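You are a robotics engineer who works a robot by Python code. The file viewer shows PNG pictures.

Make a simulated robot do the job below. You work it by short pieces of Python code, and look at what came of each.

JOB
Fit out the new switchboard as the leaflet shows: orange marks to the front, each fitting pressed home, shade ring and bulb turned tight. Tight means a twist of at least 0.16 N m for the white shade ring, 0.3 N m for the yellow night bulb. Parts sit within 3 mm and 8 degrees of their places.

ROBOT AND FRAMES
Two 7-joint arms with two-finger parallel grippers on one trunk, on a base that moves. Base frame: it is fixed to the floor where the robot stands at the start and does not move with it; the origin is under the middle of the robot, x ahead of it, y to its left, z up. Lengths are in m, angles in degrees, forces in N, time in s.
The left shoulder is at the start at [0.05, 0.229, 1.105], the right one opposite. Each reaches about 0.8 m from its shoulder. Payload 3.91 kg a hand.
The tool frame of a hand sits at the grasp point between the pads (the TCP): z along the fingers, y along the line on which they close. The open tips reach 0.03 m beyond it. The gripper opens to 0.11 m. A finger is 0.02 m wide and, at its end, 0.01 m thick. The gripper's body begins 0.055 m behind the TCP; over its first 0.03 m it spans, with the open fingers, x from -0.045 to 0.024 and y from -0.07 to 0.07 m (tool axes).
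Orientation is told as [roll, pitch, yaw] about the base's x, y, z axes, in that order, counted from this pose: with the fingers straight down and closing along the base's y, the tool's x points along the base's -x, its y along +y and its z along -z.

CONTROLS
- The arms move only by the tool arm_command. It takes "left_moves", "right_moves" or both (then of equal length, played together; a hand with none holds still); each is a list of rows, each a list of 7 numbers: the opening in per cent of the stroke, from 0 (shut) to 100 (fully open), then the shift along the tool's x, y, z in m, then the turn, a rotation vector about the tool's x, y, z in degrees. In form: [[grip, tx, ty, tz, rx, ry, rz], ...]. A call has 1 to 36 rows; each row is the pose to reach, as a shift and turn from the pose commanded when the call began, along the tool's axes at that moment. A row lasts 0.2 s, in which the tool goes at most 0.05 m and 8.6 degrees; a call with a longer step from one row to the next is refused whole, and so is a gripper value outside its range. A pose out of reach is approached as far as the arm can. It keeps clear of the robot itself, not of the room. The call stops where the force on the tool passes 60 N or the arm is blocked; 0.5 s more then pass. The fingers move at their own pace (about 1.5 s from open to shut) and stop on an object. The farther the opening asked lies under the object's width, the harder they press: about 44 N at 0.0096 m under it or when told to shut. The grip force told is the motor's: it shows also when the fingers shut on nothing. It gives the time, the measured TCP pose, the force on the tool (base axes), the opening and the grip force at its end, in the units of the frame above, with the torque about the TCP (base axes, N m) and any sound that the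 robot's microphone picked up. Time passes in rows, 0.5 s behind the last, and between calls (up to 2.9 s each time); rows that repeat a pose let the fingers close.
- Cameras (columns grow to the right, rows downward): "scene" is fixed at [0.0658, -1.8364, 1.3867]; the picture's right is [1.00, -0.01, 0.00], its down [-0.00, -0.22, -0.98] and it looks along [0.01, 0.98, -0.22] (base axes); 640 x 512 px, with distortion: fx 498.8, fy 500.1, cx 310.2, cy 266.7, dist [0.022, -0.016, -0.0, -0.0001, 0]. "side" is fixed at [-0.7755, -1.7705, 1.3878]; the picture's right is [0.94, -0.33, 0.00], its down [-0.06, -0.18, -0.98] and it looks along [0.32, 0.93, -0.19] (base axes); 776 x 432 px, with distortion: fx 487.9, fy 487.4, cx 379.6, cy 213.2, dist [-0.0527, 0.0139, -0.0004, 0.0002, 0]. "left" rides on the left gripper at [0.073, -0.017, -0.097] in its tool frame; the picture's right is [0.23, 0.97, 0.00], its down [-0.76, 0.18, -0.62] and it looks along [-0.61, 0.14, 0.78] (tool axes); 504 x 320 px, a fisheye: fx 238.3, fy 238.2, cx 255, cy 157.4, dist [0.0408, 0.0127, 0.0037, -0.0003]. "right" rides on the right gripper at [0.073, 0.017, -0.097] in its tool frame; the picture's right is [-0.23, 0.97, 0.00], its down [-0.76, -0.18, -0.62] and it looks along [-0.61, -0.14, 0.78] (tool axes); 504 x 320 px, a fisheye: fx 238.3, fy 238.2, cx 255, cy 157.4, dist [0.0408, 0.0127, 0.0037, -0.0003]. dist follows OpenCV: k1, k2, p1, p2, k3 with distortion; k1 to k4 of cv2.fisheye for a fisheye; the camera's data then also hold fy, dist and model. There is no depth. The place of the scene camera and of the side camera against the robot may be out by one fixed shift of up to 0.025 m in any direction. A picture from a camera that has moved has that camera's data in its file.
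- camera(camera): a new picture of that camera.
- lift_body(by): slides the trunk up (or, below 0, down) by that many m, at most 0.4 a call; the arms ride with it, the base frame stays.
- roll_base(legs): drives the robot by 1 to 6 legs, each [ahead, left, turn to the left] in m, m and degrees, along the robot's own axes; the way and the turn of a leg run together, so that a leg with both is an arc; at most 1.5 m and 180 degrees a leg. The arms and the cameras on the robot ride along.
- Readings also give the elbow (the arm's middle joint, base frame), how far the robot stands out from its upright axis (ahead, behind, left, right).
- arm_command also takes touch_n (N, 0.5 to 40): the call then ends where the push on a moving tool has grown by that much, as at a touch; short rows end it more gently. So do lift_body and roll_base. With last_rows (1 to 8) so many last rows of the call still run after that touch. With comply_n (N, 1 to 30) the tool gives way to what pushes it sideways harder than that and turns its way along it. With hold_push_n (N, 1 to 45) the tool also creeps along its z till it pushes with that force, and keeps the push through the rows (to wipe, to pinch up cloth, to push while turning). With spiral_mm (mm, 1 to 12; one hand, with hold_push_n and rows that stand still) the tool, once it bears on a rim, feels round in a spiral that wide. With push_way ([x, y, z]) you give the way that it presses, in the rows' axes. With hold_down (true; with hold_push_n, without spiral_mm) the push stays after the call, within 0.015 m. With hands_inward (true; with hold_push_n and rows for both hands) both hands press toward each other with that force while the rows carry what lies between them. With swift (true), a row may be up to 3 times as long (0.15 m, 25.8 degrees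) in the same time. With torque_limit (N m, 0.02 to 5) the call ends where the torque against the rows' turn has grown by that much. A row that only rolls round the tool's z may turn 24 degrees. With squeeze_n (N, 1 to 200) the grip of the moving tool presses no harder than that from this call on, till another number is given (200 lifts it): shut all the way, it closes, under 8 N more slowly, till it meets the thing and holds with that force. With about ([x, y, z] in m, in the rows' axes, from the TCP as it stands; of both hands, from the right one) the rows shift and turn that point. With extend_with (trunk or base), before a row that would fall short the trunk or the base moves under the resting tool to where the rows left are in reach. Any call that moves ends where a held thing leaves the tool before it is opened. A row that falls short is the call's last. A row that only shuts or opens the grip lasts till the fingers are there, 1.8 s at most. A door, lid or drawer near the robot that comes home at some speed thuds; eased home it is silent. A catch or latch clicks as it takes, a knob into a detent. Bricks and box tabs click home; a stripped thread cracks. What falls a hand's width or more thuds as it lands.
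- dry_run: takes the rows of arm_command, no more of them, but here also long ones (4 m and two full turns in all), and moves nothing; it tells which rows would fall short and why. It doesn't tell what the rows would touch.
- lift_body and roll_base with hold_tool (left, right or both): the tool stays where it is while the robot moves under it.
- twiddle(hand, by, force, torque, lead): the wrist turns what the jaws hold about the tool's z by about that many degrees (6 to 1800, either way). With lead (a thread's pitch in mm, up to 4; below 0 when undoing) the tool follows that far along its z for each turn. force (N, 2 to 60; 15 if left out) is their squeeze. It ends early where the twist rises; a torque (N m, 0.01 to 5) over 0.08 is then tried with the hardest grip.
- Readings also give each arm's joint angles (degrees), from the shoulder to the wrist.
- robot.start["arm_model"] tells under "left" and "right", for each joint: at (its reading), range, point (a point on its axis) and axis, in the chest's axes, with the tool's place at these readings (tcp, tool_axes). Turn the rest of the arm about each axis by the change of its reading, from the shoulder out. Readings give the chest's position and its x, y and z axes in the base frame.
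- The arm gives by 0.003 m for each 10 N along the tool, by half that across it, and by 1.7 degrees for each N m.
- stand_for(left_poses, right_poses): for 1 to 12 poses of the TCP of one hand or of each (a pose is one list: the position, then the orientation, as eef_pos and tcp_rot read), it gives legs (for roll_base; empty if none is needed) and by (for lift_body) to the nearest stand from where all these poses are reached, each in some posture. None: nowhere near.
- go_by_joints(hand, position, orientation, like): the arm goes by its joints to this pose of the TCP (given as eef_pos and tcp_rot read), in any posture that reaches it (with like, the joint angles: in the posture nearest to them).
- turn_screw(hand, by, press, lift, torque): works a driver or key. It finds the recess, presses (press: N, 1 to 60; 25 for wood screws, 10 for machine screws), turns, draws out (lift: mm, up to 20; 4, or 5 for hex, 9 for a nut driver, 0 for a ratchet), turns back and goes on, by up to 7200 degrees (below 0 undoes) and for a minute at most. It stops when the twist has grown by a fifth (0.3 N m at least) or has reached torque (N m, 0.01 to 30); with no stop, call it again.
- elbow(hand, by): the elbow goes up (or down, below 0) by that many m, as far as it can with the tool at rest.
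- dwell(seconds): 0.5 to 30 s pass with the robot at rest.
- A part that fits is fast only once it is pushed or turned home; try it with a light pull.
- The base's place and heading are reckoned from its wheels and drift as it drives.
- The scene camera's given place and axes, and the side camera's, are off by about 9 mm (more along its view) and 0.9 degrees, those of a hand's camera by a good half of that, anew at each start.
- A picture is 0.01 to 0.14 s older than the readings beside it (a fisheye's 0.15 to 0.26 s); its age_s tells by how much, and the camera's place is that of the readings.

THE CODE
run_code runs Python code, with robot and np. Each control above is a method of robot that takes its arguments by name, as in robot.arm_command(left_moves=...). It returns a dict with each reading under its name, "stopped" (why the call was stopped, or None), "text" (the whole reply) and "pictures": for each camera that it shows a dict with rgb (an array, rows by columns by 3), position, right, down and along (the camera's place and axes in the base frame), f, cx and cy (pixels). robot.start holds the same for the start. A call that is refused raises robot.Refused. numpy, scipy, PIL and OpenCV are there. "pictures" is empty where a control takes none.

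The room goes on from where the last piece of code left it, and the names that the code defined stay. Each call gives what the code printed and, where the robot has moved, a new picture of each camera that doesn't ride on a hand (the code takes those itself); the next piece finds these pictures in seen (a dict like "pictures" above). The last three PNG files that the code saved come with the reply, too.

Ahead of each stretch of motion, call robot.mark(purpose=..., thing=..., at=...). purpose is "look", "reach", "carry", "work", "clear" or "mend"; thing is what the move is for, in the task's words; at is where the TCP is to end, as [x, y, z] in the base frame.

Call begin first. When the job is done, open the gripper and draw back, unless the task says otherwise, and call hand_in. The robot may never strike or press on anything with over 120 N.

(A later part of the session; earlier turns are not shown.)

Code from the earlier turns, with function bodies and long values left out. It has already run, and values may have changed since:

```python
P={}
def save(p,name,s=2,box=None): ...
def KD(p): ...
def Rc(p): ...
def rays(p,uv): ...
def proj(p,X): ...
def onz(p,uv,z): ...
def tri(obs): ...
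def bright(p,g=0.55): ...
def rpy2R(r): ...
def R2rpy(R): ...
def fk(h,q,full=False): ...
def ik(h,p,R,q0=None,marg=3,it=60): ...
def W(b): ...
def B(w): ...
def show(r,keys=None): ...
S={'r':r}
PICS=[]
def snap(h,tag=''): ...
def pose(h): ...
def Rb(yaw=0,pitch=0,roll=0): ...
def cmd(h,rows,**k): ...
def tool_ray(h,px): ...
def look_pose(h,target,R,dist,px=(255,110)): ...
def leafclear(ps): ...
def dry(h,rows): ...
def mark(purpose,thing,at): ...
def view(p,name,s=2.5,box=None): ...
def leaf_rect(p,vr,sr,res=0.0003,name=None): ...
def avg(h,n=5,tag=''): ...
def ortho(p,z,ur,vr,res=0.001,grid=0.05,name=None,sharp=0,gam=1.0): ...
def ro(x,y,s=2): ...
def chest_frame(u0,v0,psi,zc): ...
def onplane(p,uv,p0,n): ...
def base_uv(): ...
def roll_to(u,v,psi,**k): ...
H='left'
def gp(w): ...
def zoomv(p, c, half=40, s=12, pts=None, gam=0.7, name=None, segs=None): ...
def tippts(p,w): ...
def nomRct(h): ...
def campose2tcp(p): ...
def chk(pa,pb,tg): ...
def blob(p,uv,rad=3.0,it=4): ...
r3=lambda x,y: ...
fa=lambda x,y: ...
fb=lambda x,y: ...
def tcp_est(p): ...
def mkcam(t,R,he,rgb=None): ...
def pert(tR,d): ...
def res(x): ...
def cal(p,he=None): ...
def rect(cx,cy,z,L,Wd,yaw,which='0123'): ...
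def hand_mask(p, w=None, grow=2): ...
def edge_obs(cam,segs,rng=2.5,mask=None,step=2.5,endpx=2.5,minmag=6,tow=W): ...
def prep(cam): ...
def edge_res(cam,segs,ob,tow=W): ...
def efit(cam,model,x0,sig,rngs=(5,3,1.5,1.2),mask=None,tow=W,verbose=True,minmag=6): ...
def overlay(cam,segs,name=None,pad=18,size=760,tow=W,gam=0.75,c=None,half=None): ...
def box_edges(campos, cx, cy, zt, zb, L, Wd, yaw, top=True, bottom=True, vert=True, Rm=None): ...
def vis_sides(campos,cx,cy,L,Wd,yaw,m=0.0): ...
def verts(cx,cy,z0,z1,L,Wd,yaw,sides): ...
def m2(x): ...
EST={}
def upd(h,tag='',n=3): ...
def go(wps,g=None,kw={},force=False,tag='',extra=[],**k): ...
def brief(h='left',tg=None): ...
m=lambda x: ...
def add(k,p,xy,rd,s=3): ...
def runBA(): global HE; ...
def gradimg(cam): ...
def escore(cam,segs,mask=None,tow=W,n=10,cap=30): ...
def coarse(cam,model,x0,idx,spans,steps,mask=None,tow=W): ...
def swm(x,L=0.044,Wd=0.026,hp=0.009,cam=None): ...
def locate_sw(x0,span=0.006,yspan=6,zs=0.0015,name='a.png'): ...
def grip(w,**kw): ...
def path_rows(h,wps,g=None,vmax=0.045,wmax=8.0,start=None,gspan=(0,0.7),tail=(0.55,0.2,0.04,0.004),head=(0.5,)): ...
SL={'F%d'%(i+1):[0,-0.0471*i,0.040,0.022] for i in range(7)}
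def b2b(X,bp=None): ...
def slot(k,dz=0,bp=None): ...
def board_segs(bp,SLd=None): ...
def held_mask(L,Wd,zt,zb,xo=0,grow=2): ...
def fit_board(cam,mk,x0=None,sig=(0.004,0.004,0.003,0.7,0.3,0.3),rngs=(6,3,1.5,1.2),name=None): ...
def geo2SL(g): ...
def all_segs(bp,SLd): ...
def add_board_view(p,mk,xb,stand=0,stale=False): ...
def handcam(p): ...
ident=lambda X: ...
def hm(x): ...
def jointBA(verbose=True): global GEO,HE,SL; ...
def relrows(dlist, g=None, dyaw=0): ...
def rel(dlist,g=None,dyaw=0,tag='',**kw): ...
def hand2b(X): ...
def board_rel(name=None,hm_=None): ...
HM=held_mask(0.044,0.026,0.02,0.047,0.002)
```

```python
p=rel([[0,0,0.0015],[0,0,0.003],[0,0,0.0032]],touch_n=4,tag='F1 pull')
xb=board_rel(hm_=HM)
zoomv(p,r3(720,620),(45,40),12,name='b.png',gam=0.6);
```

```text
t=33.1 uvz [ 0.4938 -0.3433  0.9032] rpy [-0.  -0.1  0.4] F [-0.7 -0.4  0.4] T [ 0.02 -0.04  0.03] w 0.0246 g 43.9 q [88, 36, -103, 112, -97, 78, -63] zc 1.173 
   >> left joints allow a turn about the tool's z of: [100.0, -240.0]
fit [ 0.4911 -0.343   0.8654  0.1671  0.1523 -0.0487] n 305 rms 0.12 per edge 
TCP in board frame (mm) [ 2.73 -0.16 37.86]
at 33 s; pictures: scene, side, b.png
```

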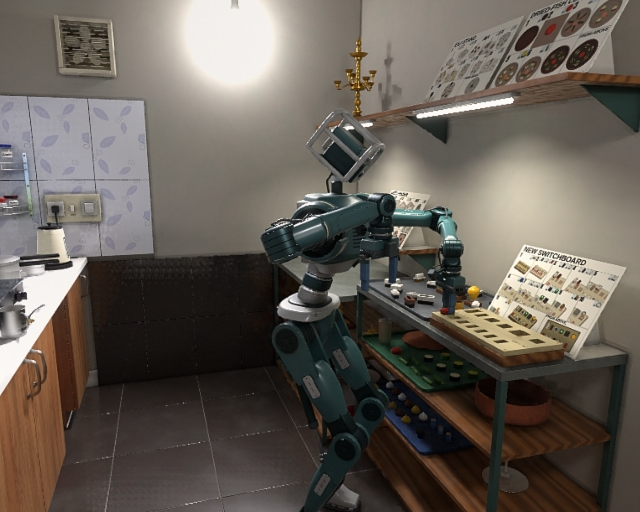

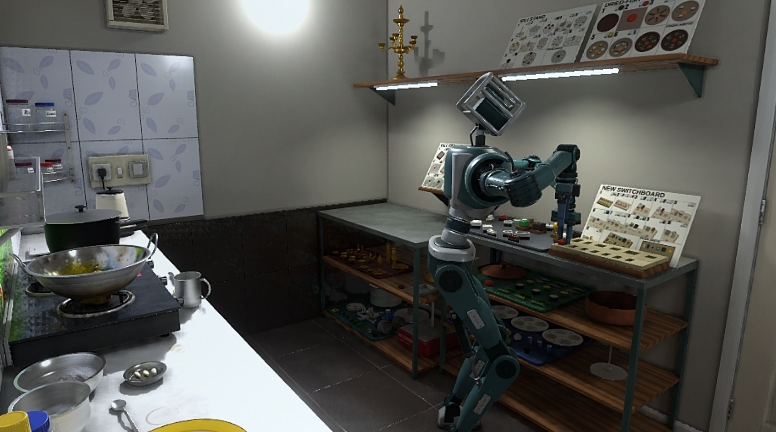

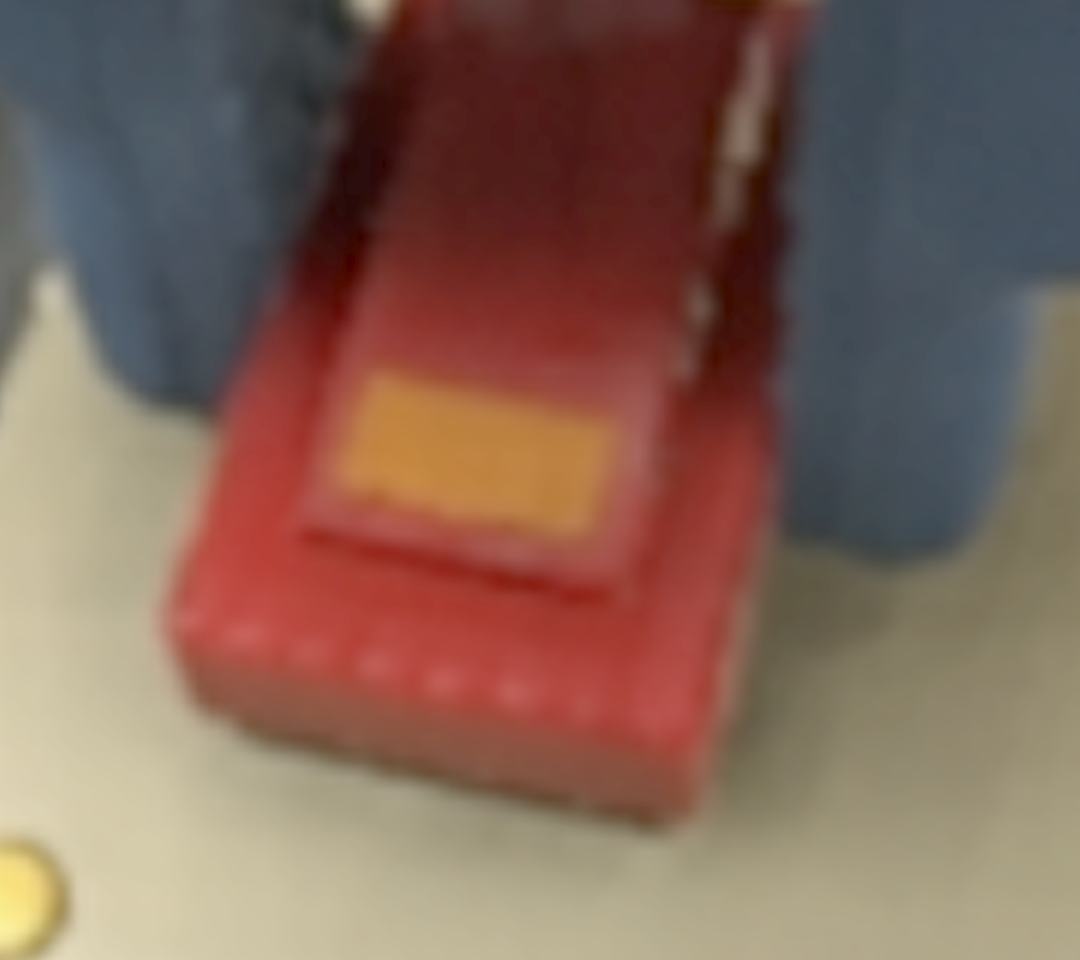

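```python
mark('mend','red switch',W(slot('F1',0.0331)))
p=rel([[0,0,z] for z in (0.006,0.012,0.015,0.0155)],tag='F1 clear')
xb=board_rel(hm_=HM)
HELD=np.array([-0.0026,0.0002,-0.048])
d=slot('F1',0,xb)-hand2b(HELD); print(d)
p=rel([[d[0],d[1],z] for z in (-0.002,-0.006,-0.011,-0.016,-0.020,-0.024)],touch_n=6,tag='F1 touch')
xb=board_rel(hm_=HM)
if B(EST[H][0])[2]-xb[2]<0.036:
    p=rel([[0,0,0]]*5,hold_push_n=35,tag='F1 press'); xb=board_rel(hm_=HM)
```

```text
t=34.4 uvz [ 0.4949 -0.3425  0.9188] rpy [-0.  -0.1  0.4] F [-0.6  0.3 -0.1] T [-0.    0.03 -0.01] w 0.0246 g 44.2 q [89, 37, -102, 112, -95, 79, -63] zc 1.173 
   >> left joints allow a turn about the tool's z of: [100.0, -240.0]
fit [ 0.4924 -0.3425  0.8663  0.1288  0.0956 -0.0955] n 344 rms 0.13 per edge 
TCP in board frame (mm) [ 2.59  0.1  52.54]
[ 0.     -0.0002 -0.0045]
t=36.3 uvz [ 0.4945 -0.3436  0.8988] rpy [-0.1 -0.1  0.4] F [ 0.3 -0.2  1.4] T [0.01 0.01 0.04] w 0.0246 g 44.4 q [87, 36, -103, 111, -98, 77, -64] zc 1.173 
   >> left joints allow a turn about the tool's z of: [100.0, -240.0]
   >> stopped in row 6 (left hand): the force on the tool changed by as much as was asked; the commanded pose now lies on the row's line, as far along as the tool got
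fit [ 0.492  -0.3433  0.8649  0.1934  0.0696 -0.1125] n 305 rms 0.15 per edge 
TCP in board frame (mm) [ 2.54 -0.21 33.86]
t=37.6 uvz [ 0.4948 -0.343   0.8975] rpy [ 0.  -0.1  0.4] F [ 1.1  7.9 33.8] T [0.25 0.16 0.01] w 0.0246 g 44.1 q [87, 36, -103, 111, -98, 78, -64] zc 1.1745 
   >> left joints allow a turn about the tool's z of: [110.0, -240.0]
fit [ 0.4921 -0.3427  0.8645  0.1907  0.1268  0.0117] n 304 rms 0.12 per edge 
TCP in board frame (mm) [ 2.63 -0.22 33.01]
at 38 s; pictures: scene, side
```

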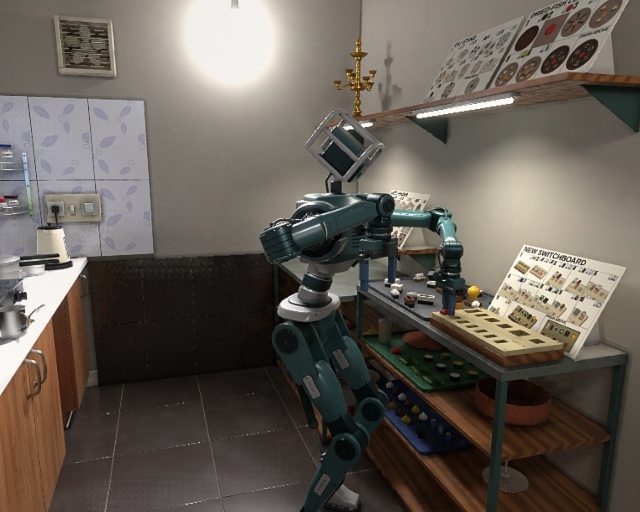

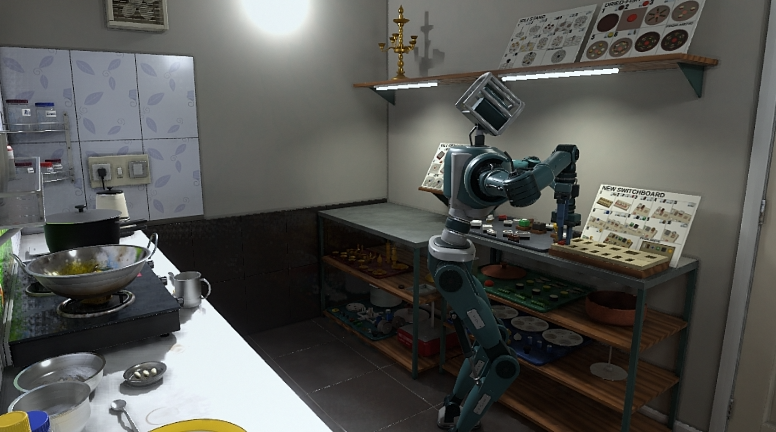

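```python
def pull(pn=3.0,tag='pull'):
    F=B(S['r']['left_force'])[2]; z0=F*0.00045
    zs=[z for z in (0.005,0.010,0.015) if z<z0-0.002]+[z0-0.001,z0+0.001,z0+0.0025,z0+0.004,z0+0.005]
    p=rel([[0,0,z] for z in zs],touch_n=float(min(40,F+pn)),tag=tag); return p
mark('work','red switch',W(slot('F1',0.0331)))
p=pull(); xb=board_rel(hm_=HM)
```

```text
t=39.3 uvz [ 0.495  -0.3414  0.9027] rpy [-0.  -0.1  0.5] F [-0.5 -0.4  0. ] T [-0.04 -0.01  0.01] w 0.0246 g 43.9 q [87, 37, -102, 112, -97, 78, -64] zc 1.1743 
   >> left joints allow a turn about the tool's z of: [100.0, -240.0]
fit [ 0.4923 -0.3415  0.8656  0.2161  0.0959 -0.1011] n 305 rms 0.13 per edge 
TCP in board frame (mm) [ 2.71  0.13 37.05]
at 39 s; pictures: scene, side
```

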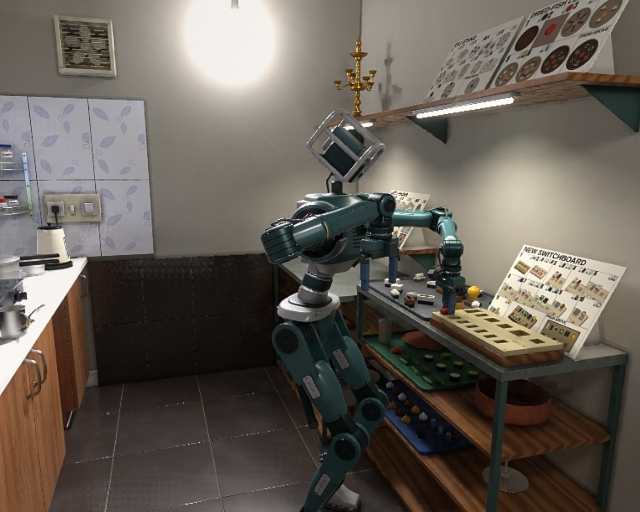

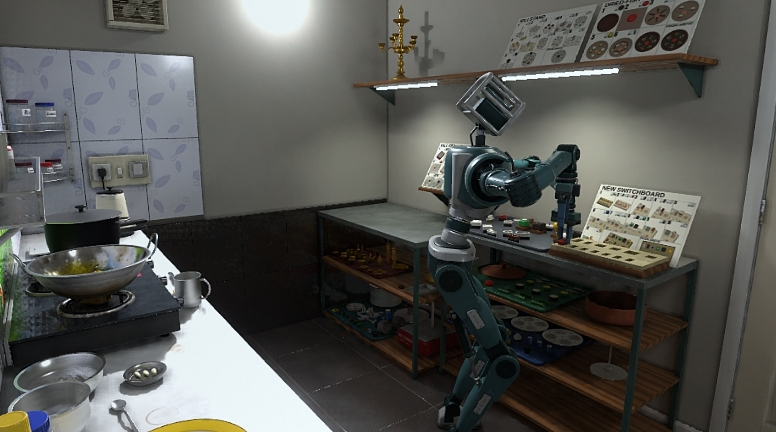

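```python
pp=[p for p in PICS if p['tag']=='F1 press'][-1]; cam=cal(pp); mk=hand_mask(pp)|HM
xb=fit_board(cam,mk,rngs=(3,1.5,1.2))
def depthm(x):
    segs=[]
    for k in ['F2','F3','F4']:
        a,b,L,Wd=SL[k]; segs+=rect(a,b-x[1]/2,-x[0],L-2*x[1],Wd-x[1],0,'01')
    return list(b2b(np.array(segs).reshape(-1,3),xb).reshape(-1,2,3))
x=efit(cam,depthm,[0.015,0],[0.004,0.00001],rngs=(3,2,1.5),mask=mk,minmag=2)
overlay(cam,depthm(x),'a.png',gam=0.5,size=1200)
zoomv(pp,r3(900,660),(30,40),14,name='b.png',gam=0.35)
zoomv(pp,r3(720,640),(45,35),14,name='c.png',gam=0.6);
```

```text
fit [ 0.4921 -0.3427  0.8645  0.1907  0.1268  0.0117] n 304 rms 0.12 per edge 
fit [ 0.0153 -0.    ] n 74 rms 0.31 per edge [8, 19, 8, 18, 4, 17]
at 39 s; pictures: a.png, b.png, c.png
```

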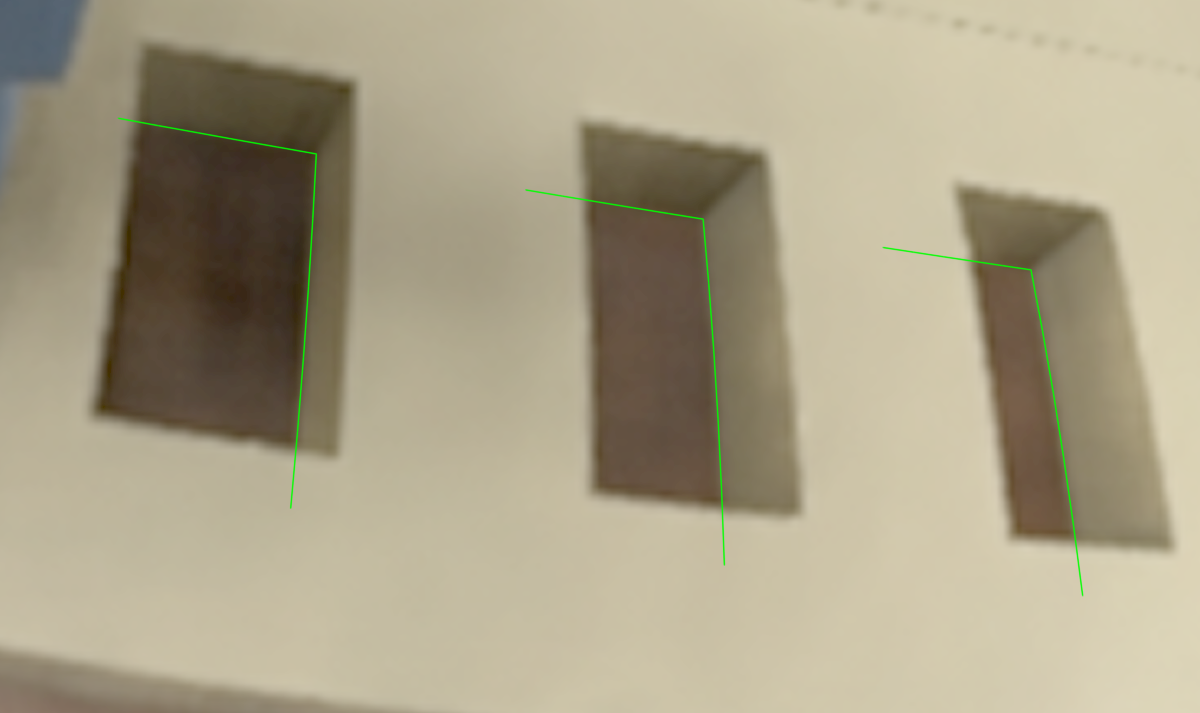

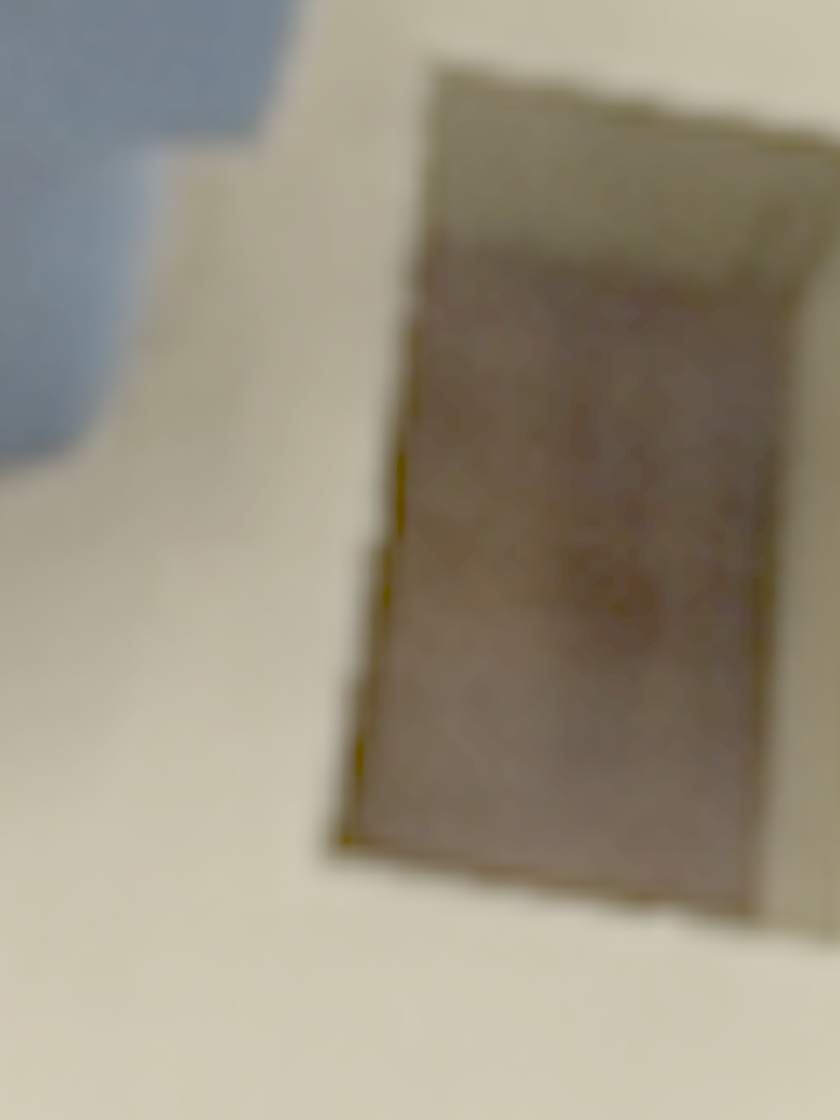

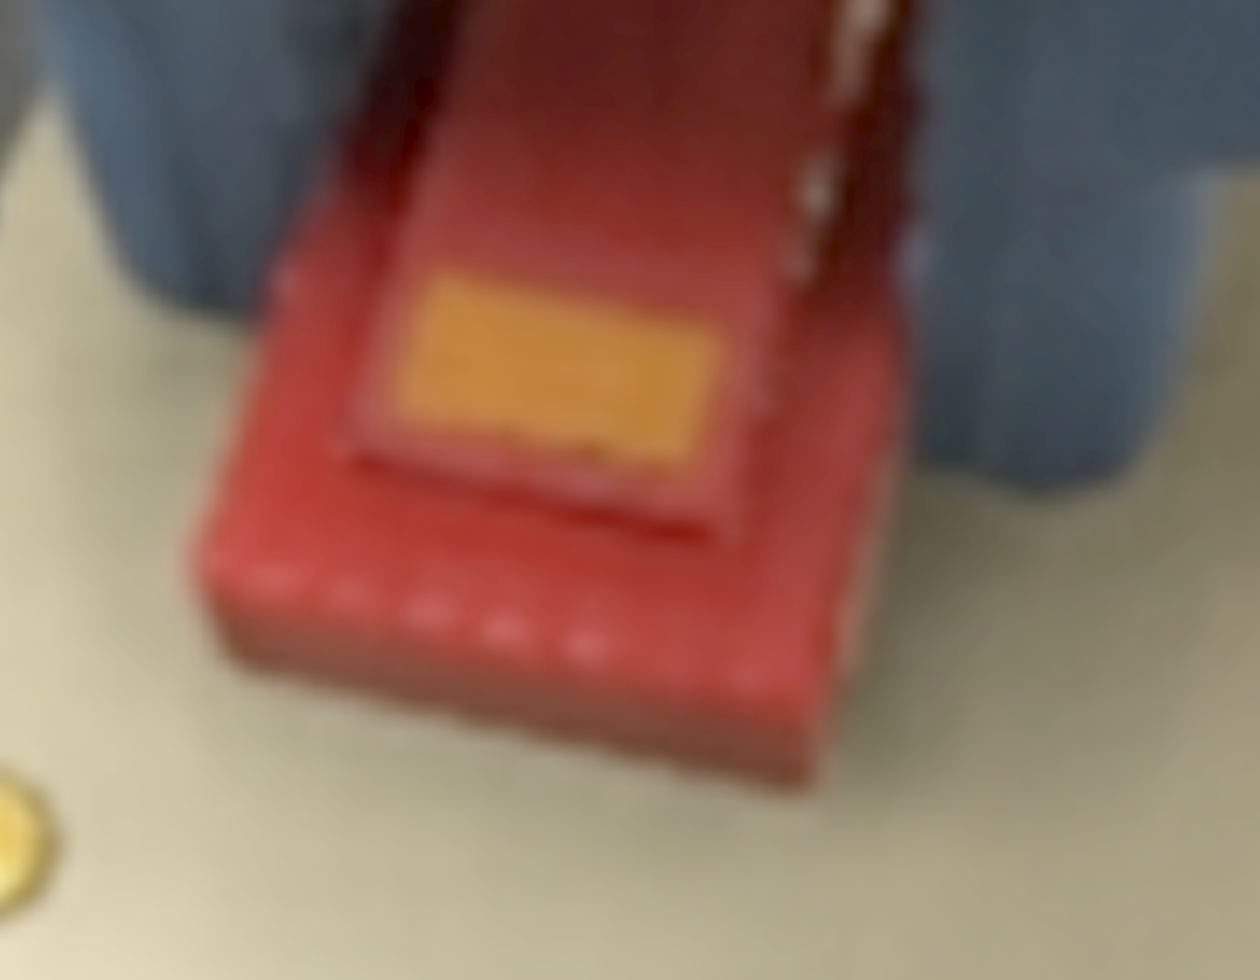

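```python
mark('mend','red switch',W(slot('F1',0.0331)))
p=rel([[0,0,z] for z in (0.010,0.025,0.036,0.039,0.030,0.020,0.015,0.014,0.014)],tag='F1 clear')
xb=board_rel(hm_=HM)
d=slot('F1',0,xb)-hand2b(HELD); print(d)
p=rel([[d[0],d[1],z] for z in (-0.002,-0.006,-0.010,-0.012,-0.014,-0.0155,-0.017,-0.0185,-0.020,-0.0215)],touch_n=2,tag='F1 touch')
xb=board_rel(hm_=HM)
```

```text
t=41.2 uvz [ 0.495  -0.3431  0.9159] rpy [-0.  -0.1  0.4] F [ 0.6  0.  -0.5] T [-0.01  0.01 -0.02] w 0.0246 g 44.5 q [88, 37, -101, 112, -96, 80, -64] zc 1.1743 
   >> left joints allow a turn about the tool's z of: [100.0, -240.0]
fit [ 0.4925 -0.343   0.8638  0.1444  0.1413 -0.0749] n 343 rms 0.12 per edge 
TCP in board frame (mm) [ 2.55  0.07 52.15]
[ 0.0001 -0.0001 -0.0042]
t=42.5 uvz [ 0.4951 -0.3429  0.9125] rpy [ 0.  -0.1  0.4] F [-0.1 -0.3 -0.4] T [-0.02 -0.03  0.  ] w 0.0246 g 43.6 q [88, 37, -101, 112, -96, 79, -64] zc 1.1743 
   >> left joints allow a turn about the tool's z of: [100.0, -240.0]
   >> stopped in row 4 (left hand): the force on the tool changed by as much as was asked; the commanded pose now lies on the row's line, as far along as the tool got
fit [ 0.4922 -0.3425  0.8651  0.1431  0.1511 -0.1134] n 336 rms 0.12 per edge 
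TCP in board frame (mm) [ 2.98 -0.27 47.35]
at 42 s; pictures: scene, side
```

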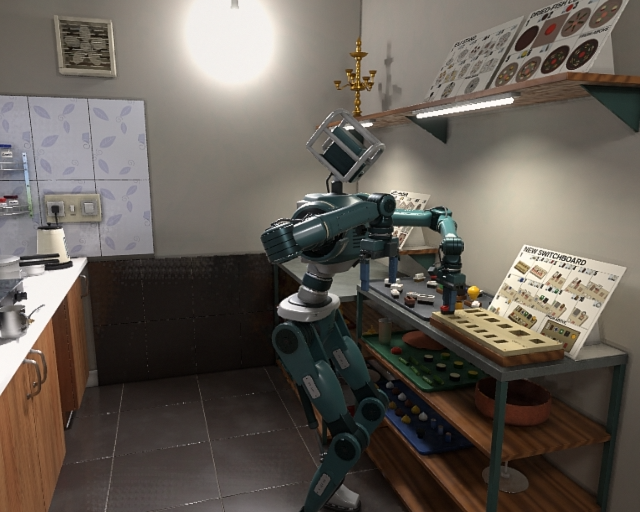

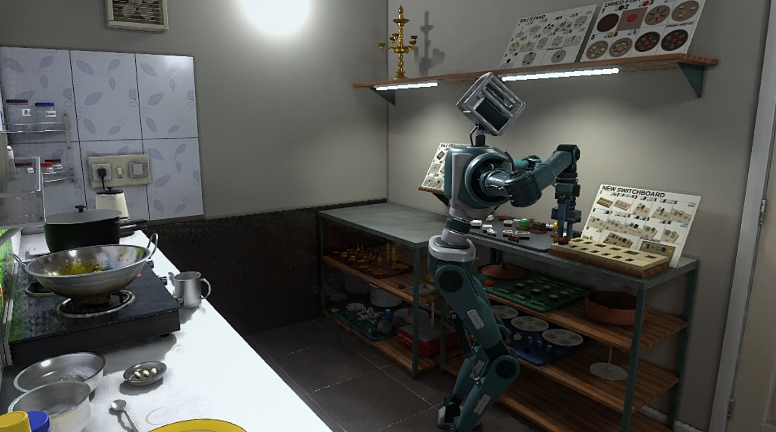

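```python
p=rel([[-0.0006,0.0002,z] for z in (0,-0.002,-0.005,-0.008,-0.010,-0.0115,-0.013,-0.0145,-0.016,-0.0175)],touch_n=2.5,tag='F1 touch')
xb=board_rel(hm_=HM)
```

```text
t=44.8 uvz [ 0.4941 -0.3427  0.8984] rpy [-0.  -0.   0.4] F [1.2 0.7 0.4] T [ 0.    0.01 -0.01] w 0.0246 g 43.8 q [86, 36, -102, 111, -98, 78, -64] zc 1.1743 
   >> left joints allow a turn about the tool's z of: [110.0, -240.0]
   >> stopped in row 9 (left hand): the force on the tool changed by as much as was asked; the commanded pose now lies on the row's line, as far along as the tool got
fit [ 0.4917 -0.3426  0.8653  0.171   0.0616  0.0103] n 303 rms 0.1 per edge 
TCP in board frame (mm) [ 2.45 -0.05 33.13]
at 45 s; pictures: scene, side
```

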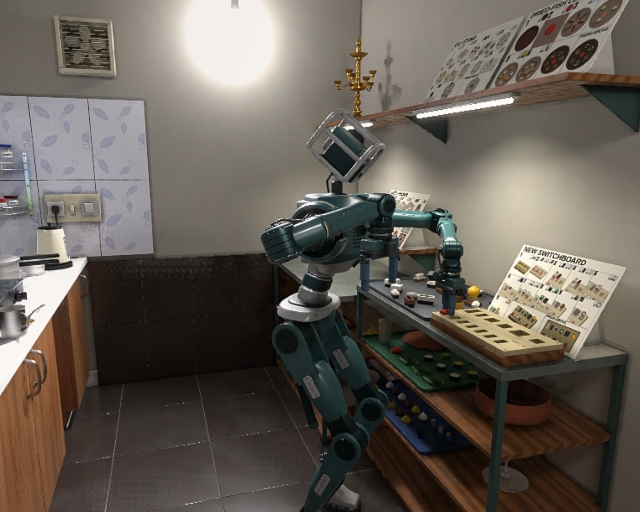

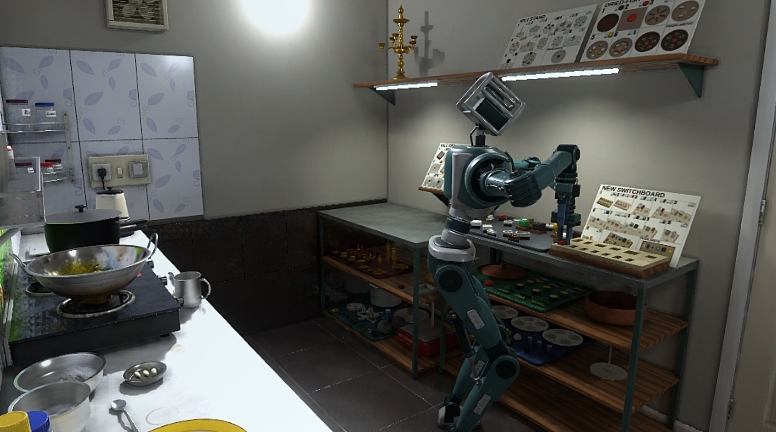

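```python
mark('work','red switch',W(slot('F1',0.0331)))
p=rel([[0,0,0]]*8,hold_push_n=42,tag='F1 press'); xb=board_rel(hm_=HM)
F=B(S['r']['left_force'])[2]; z0=F*0.00046-0.001
p=rel([[0,0,z] for z in (z0*0.4,z0*0.8,z0,z0,z0)],tag='F1 ease'); xb=board_rel(hm_=HM)
```

```text
t=46.7 uvz [ 0.4942 -0.3428  0.8982] rpy [-0.  -0.   0.4] F [ 0.7  8.6 42.7] T [0.44 0.28 0.01] w 0.0246 g 44.2 q [86, 36, -102, 111, -98, 78, -64] zc 1.1733 
   >> left joints allow a turn about the tool's z of: [110.0, -240.0]
fit [ 0.4917 -0.3426  0.8652  0.1604  0.075   0.0332] n 303 rms 0.11 per edge 
TCP in board frame (mm) [ 2.46 -0.14 33.03]
t=47.8 uvz [ 0.4942 -0.3427  0.8986] rpy [-0.  -0.   0.4] F [-0.5 -0.9 -0.5] T [0.01 0.02 0.02] w 0.0246 g 44.5 q [86, 37, -102, 112, -98, 78, -64] zc 1.1746 
   >> left joints allow a turn about the tool's z of: [110.0, -240.0]
   >> heard: snap
fit [ 0.4917 -0.3425  0.8653  0.1721  0.0702 -0.0172] n 304 rms 0.11 per edge 
TCP in board frame (mm) [ 2.48 -0.08 33.23]
at 48 s; pictures: scene, side
```

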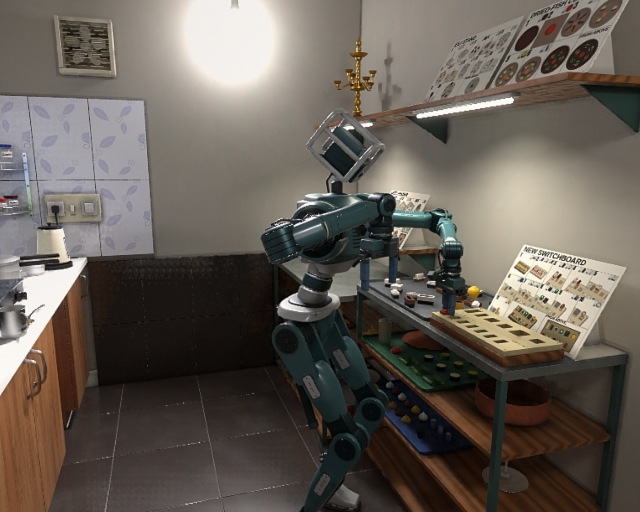

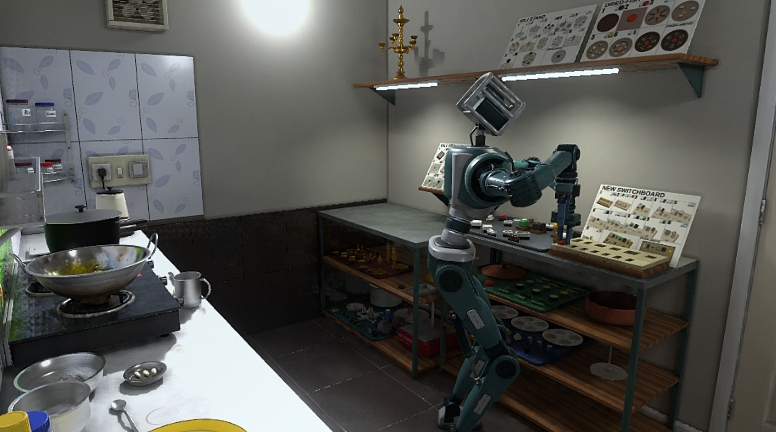

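```python
p=rel([[0,0,z] for z in (0.001,0.0018,0.0018,0.0018)],tag='F1 pull'); xb=board_rel(hm_=HM); print(S['r']['text'])
```

```text
t=48.7 uvz [ 0.4944 -0.3424  0.8995] rpy [-0.  -0.   0.4] F [ 0.1  0.2 -0.6] T [ 0.01  0.02 -0.02] w 0.0246 g 43.8 q [86, 37, -102, 112, -98, 78, -64] zc 1.1748 
   >> left joints allow a turn about the tool's z of: [100.0, -240.0]
   >> heard: pop
fit [ 0.4919 -0.3424  0.8647  0.1684  0.0837 -0.0479] n 305 rms 0.14 per edge 
TCP in board frame (mm) [ 2.51  0.07 34.77]
t: 48.7
left_eef_pos: [0.5679, -0.2003, 0.8988]
left_tcp_rot: [0.0, -0.1, 15.7]
left_force: [0.0, 0.2, -0.6]
left_mean force: [-0.37, -0.46, 0.13]
left_ft_torque: [0.0, 0.02, -0.02]
left_gripper_width: 0.0246
left_grip_force: 43.8
left_joint angles: [86.2, 36.6, -101.5, 111.5, -98.1, 78.4, -63.5]
left_elbow: [0.6008, 0.0934, 1.1523]
right_eef_pos: [0.2703, -0.5314, 1.0783]
right_tcp_rot: [0.0, -0.3, -46.1]
right_force: [-0.1, 0.2, -0.4]
right_mean force: [0.37, 0.02, 0.33]
right_ft_torque: [0.0, 0.01, -0.01]
right_gripper_width: 0.1096
right_grip_force: 0.0
right_joint angles: [108.8, 85.9, -85.1, 139.4, -71.1, 104.0, -102.6]
right_elbow: [0.0112, -0.6657, 1.1892]
left joints allow a turn about the tool's z of: [100.0, -240.0]
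trunk travel left (down, up): [-0.394, 0.109]
robot x, y, heading: [0.1544, -0.1411, -24.7]
stands out: [0.455, 0.295, 0.461, 0.599]
chest position: [0.1548, -0.1397, 1.1748]
chest axes: [[0.9086, -0.4177, 0.0], [0.4177, 0.9086, 0.0], [0.0, 0.0, 1.0]]
heard: pop
stops so far: 1
at 49 s; pictures: scene, side
```

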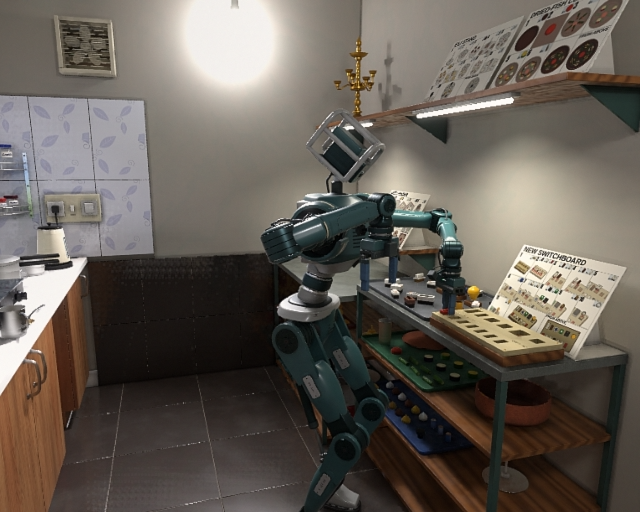

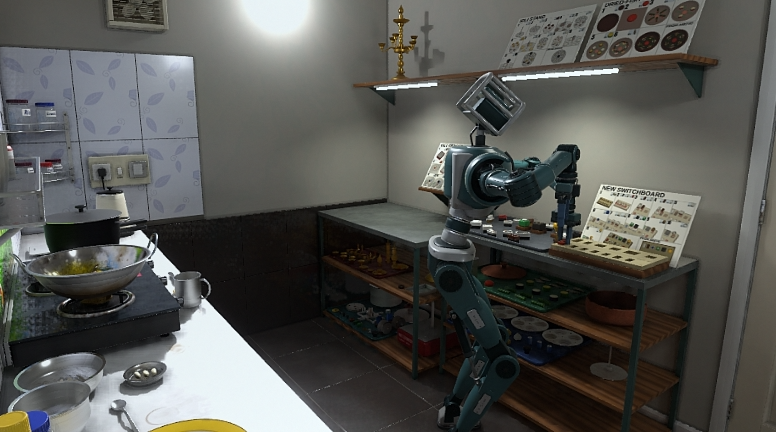

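```python
def heard():
    return ' '.join(l for l in S['r']['text'].split('\n') if l.startswith('heard'))
mark('mend','red switch',W(slot('F1',0.0331)))
p=rel([[0,0,z] for z in (0.010,0.025,0.036,0.039,0.031,0.022,0.0175,0.0165,0.0165)],tag='F1 clear')
xb=board_rel(hm_=HM)
HELD=np.array([-0.0022,0.0001,-0.0474])
d=slot('F1',0,xb)-hand2b(HELD); print(d)
p=rel([[d[0],d[1],d[2]+z] for z in (0.002,-0.001,-0.005,-0.009,-0.012,-0.014,-0.016,-0.018)],touch_n=4,tag='F1 touch')
xb=board_rel(hm_=HM)
if B(EST[H][0])[2]-xb[2]<0.036 and not heard():
    for f in (10,20,32,42):
        p=rel([[0,0,0]]*4,hold_push_n=f,tag='F1 press'); xb=board_rel(hm_=HM)
        if heard(): break
```

```text
t=50.6 uvz [ 0.4948 -0.3425  0.9162] rpy [ 0.  -0.1  0.4] F [ 0.1 -0.3 -0.7] T [ 0.02 -0.01 -0.03] w 0.0246 g 44.1 q [88, 37, -100, 112, -96, 80, -64] zc 1.1748 
   >> left joints allow a turn about the tool's z of: [100.0, -240.0]
fit [ 0.4915 -0.3424  0.8649  0.1441  0.0927 -0.0887] n 344 rms 0.11 per edge 
TCP in board frame (mm) [ 3.43  0.   51.34]
[-0.0012 -0.     -0.0039]
t=52.7 uvz [ 0.4934 -0.3426  0.8996] rpy [ 0.  -0.1  0.4] F [0.5 1.8 2.2] T [ 0.   -0.03 -0.01] w 0.0246 g 43.9 q [86, 37, -101, 111, -98, 79, -64] zc 1.1748 
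   >> left joints allow a turn about the tool's z of: [110.0, -240.0]
   >> stopped in row 8 (left hand): the force on the tool changed by as much as was asked; the commanded pose now lies on the row's line, as far along as the tool got
fit [ 0.491  -0.342   0.8656  0.2122  0.1039 -0.0105] n 307 rms 0.11 per edge 
TCP in board frame (mm) [ 2.4  -0.58 34.02]
t=53.7 uvz [ 0.4941 -0.3427  0.8976] rpy [0.  0.  0.4] F [1.9 3.1 9.8] T [ 0.09  0.09 -0.02] w 0.0246 g 43.9 q [85, 36, -101, 111, -98, 79, -64] zc 1.1745 
   >> left joints allow a turn about the tool's z of: [110.0, -240.0]
fit [ 0.4915 -0.3424  0.8645  0.1956  0.0789  0.0459] n 304 rms 0.12 per edge 
TCP in board frame (mm) [ 2.59 -0.26 33.13]
t=54.7 uvz [ 0.4941 -0.3427  0.8976] rpy [0.  0.  0.4] F [ 2.1  6.9 20.6] T [ 0.18  0.19 -0.05] w 0.0246 g 44.2 q [85, 36, -101, 111, -98, 79, -64] zc 1.1736 
   >> left joints allow a turn about the tool's z of: [110.0, -240.0]
fit [ 0.4915 -0.3424  0.8645  0.198   0.084   0.0447] n 304 rms 0.12 per edge 
TCP in board frame (mm) [ 2.59 -0.26 33.11]
t=55.7 uvz [ 0.4941 -0.3428  0.8976] rpy [0.  0.  0.4] F [ 1.4  9.4 31.9] T [ 0.27  0.18 -0.04] w 0.0246 g 44.2 q [85, 36, -101, 111, -98, 79, -64] zc 1.1737 
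   >> left joints allow a turn about the tool's z of: [110.0, -240.0]
   >> heard: snap
fit [ 0.4915 -0.3424  0.8645  0.1982  0.0848  0.0437] n 304 rms 0.12 per edge 
TCP in board frame (mm) [ 2.59 -0.27 33.09]
at 56 s; pictures: scene, side
```

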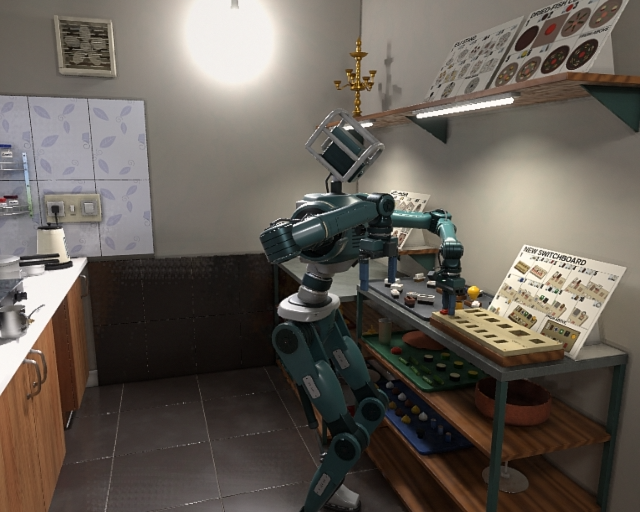

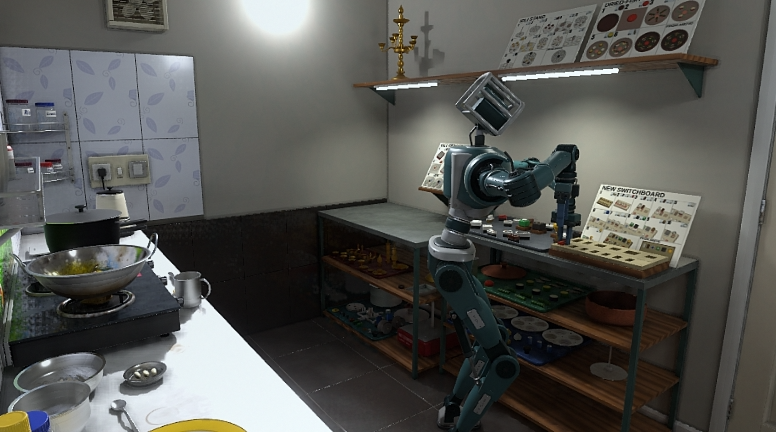

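```python
def meanF():
    r=S['r']; return B(r.get('left_mean force',r['left_force']))
z0=0.0125
p=rel([[0,-0.0,z] for z in (z0*0.45,z0*0.85,z0,z0,z0)],tag='F1 ease'); print(meanF()); xb=board_rel(hm_=HM)
for i in range(6):
    if 'pop' in heard() or meanF()[2]<-4.5: break
    st=float(np.clip((meanF()[2]+1)*0.0004,0.0005,0.002))
    p=rel([[0,0,st]]*3,tag='F1 pull'); print('step',st,'mean',meanF()); xb=board_rel(hm_=HM)
```

```text
t=56.8 uvz [ 0.494  -0.343   0.8977] rpy [ 0.  -0.   0.4] F [1.  2.3 3.5] T [ 0.01  0.01 -0.02] w 0.0246 g 44.0 q [85, 36, -101, 111, -98, 79, -64] zc 1.1747 
   >> left joints allow a turn about the tool's z of: [110.0, -240.0]
   >> heard: pop
[0.6504 2.8701 4.01  ]
fit [ 0.4915 -0.3427  0.8645  0.1983  0.0836 -0.0146] n 304 rms 0.15 per edge 
TCP in board frame (mm) [ 2.55 -0.34 33.19]
at 57 s; pictures: scene, side
```

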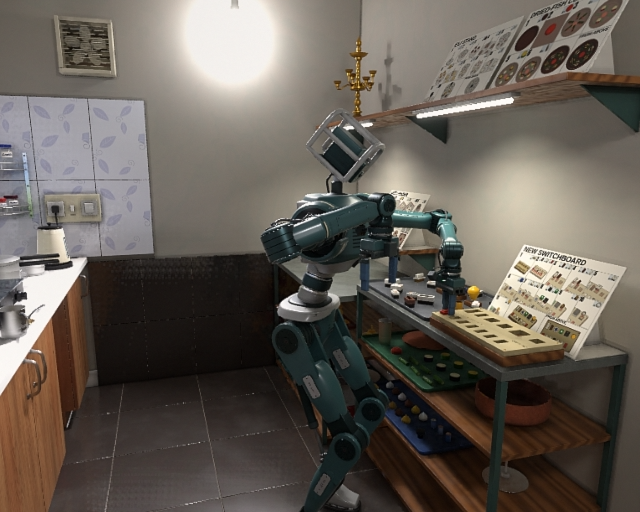

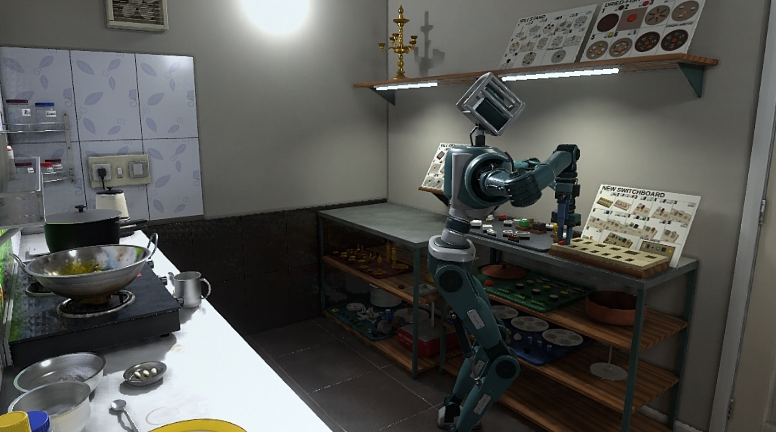

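```python
print(S['r']['text'])
a=avg('scene',12); b=avg('side',12)
save(bright(a,0.8),'a.png',24,(428,292,472,328))
save(bright(b,0.8),'b.png',24,(542,222,590,258))
p=P['left']; zoomv(p,r3(720,580),(55,45),12,name='c.png',gam=0.45);
```

```text
t: 56.8
left_eef_pos: [0.567, -0.2009, 0.8971]
left_tcp_rot: [0.0, -0.1, 15.7]
left_force: [0.4, 2.5, 3.5]
left_mean force: [-0.13, 2.94, 4.01]
left_ft_torque: [0.01, 0.01, -0.02]
left_gripper_width: 0.0246
left_grip_force: 44.0
left_joint angles: [85.4, 36.5, -100.8, 111.2, -98.5, 78.8, -63.7]
left_elbow: [0.6025, 0.092, 1.1509]
right_eef_pos: [0.2697, -0.5322, 1.079]
right_tcp_rot: [0.1, -0.3, -46.1]
right_force: [-0.2, 0.1, 0.2]
right_mean force: [0.08, 0.25, -0.06]
right_ft_torque: [0.02, 0.0, 0.0]
right_gripper_width: 0.1096
right_grip_force: 0.1
right_joint angles: [108.8, 85.8, -85.1, 139.4, -71.0, 104.0, -102.6]
right_elbow: [0.011, -0.6658, 1.1914]
left joints allow a turn about the tool's z of: [110.0, -240.0]
trunk travel left (down, up): [-0.394, 0.109]
robot x, y, heading: [0.1544, -0.1411, -24.7]
stands out: [0.455, 0.295, 0.46, 0.599]
chest position: [0.1545, -0.1403, 1.1747]
chest axes: [[0.9086, -0.4178, 0.0003], [0.4178, 0.9086, -0.0001], [-0.0002, 0.0003, 1.0]]
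heard: pop
stops so far: 1
at 57 s; pictures: a.png, b.png, c.png
```

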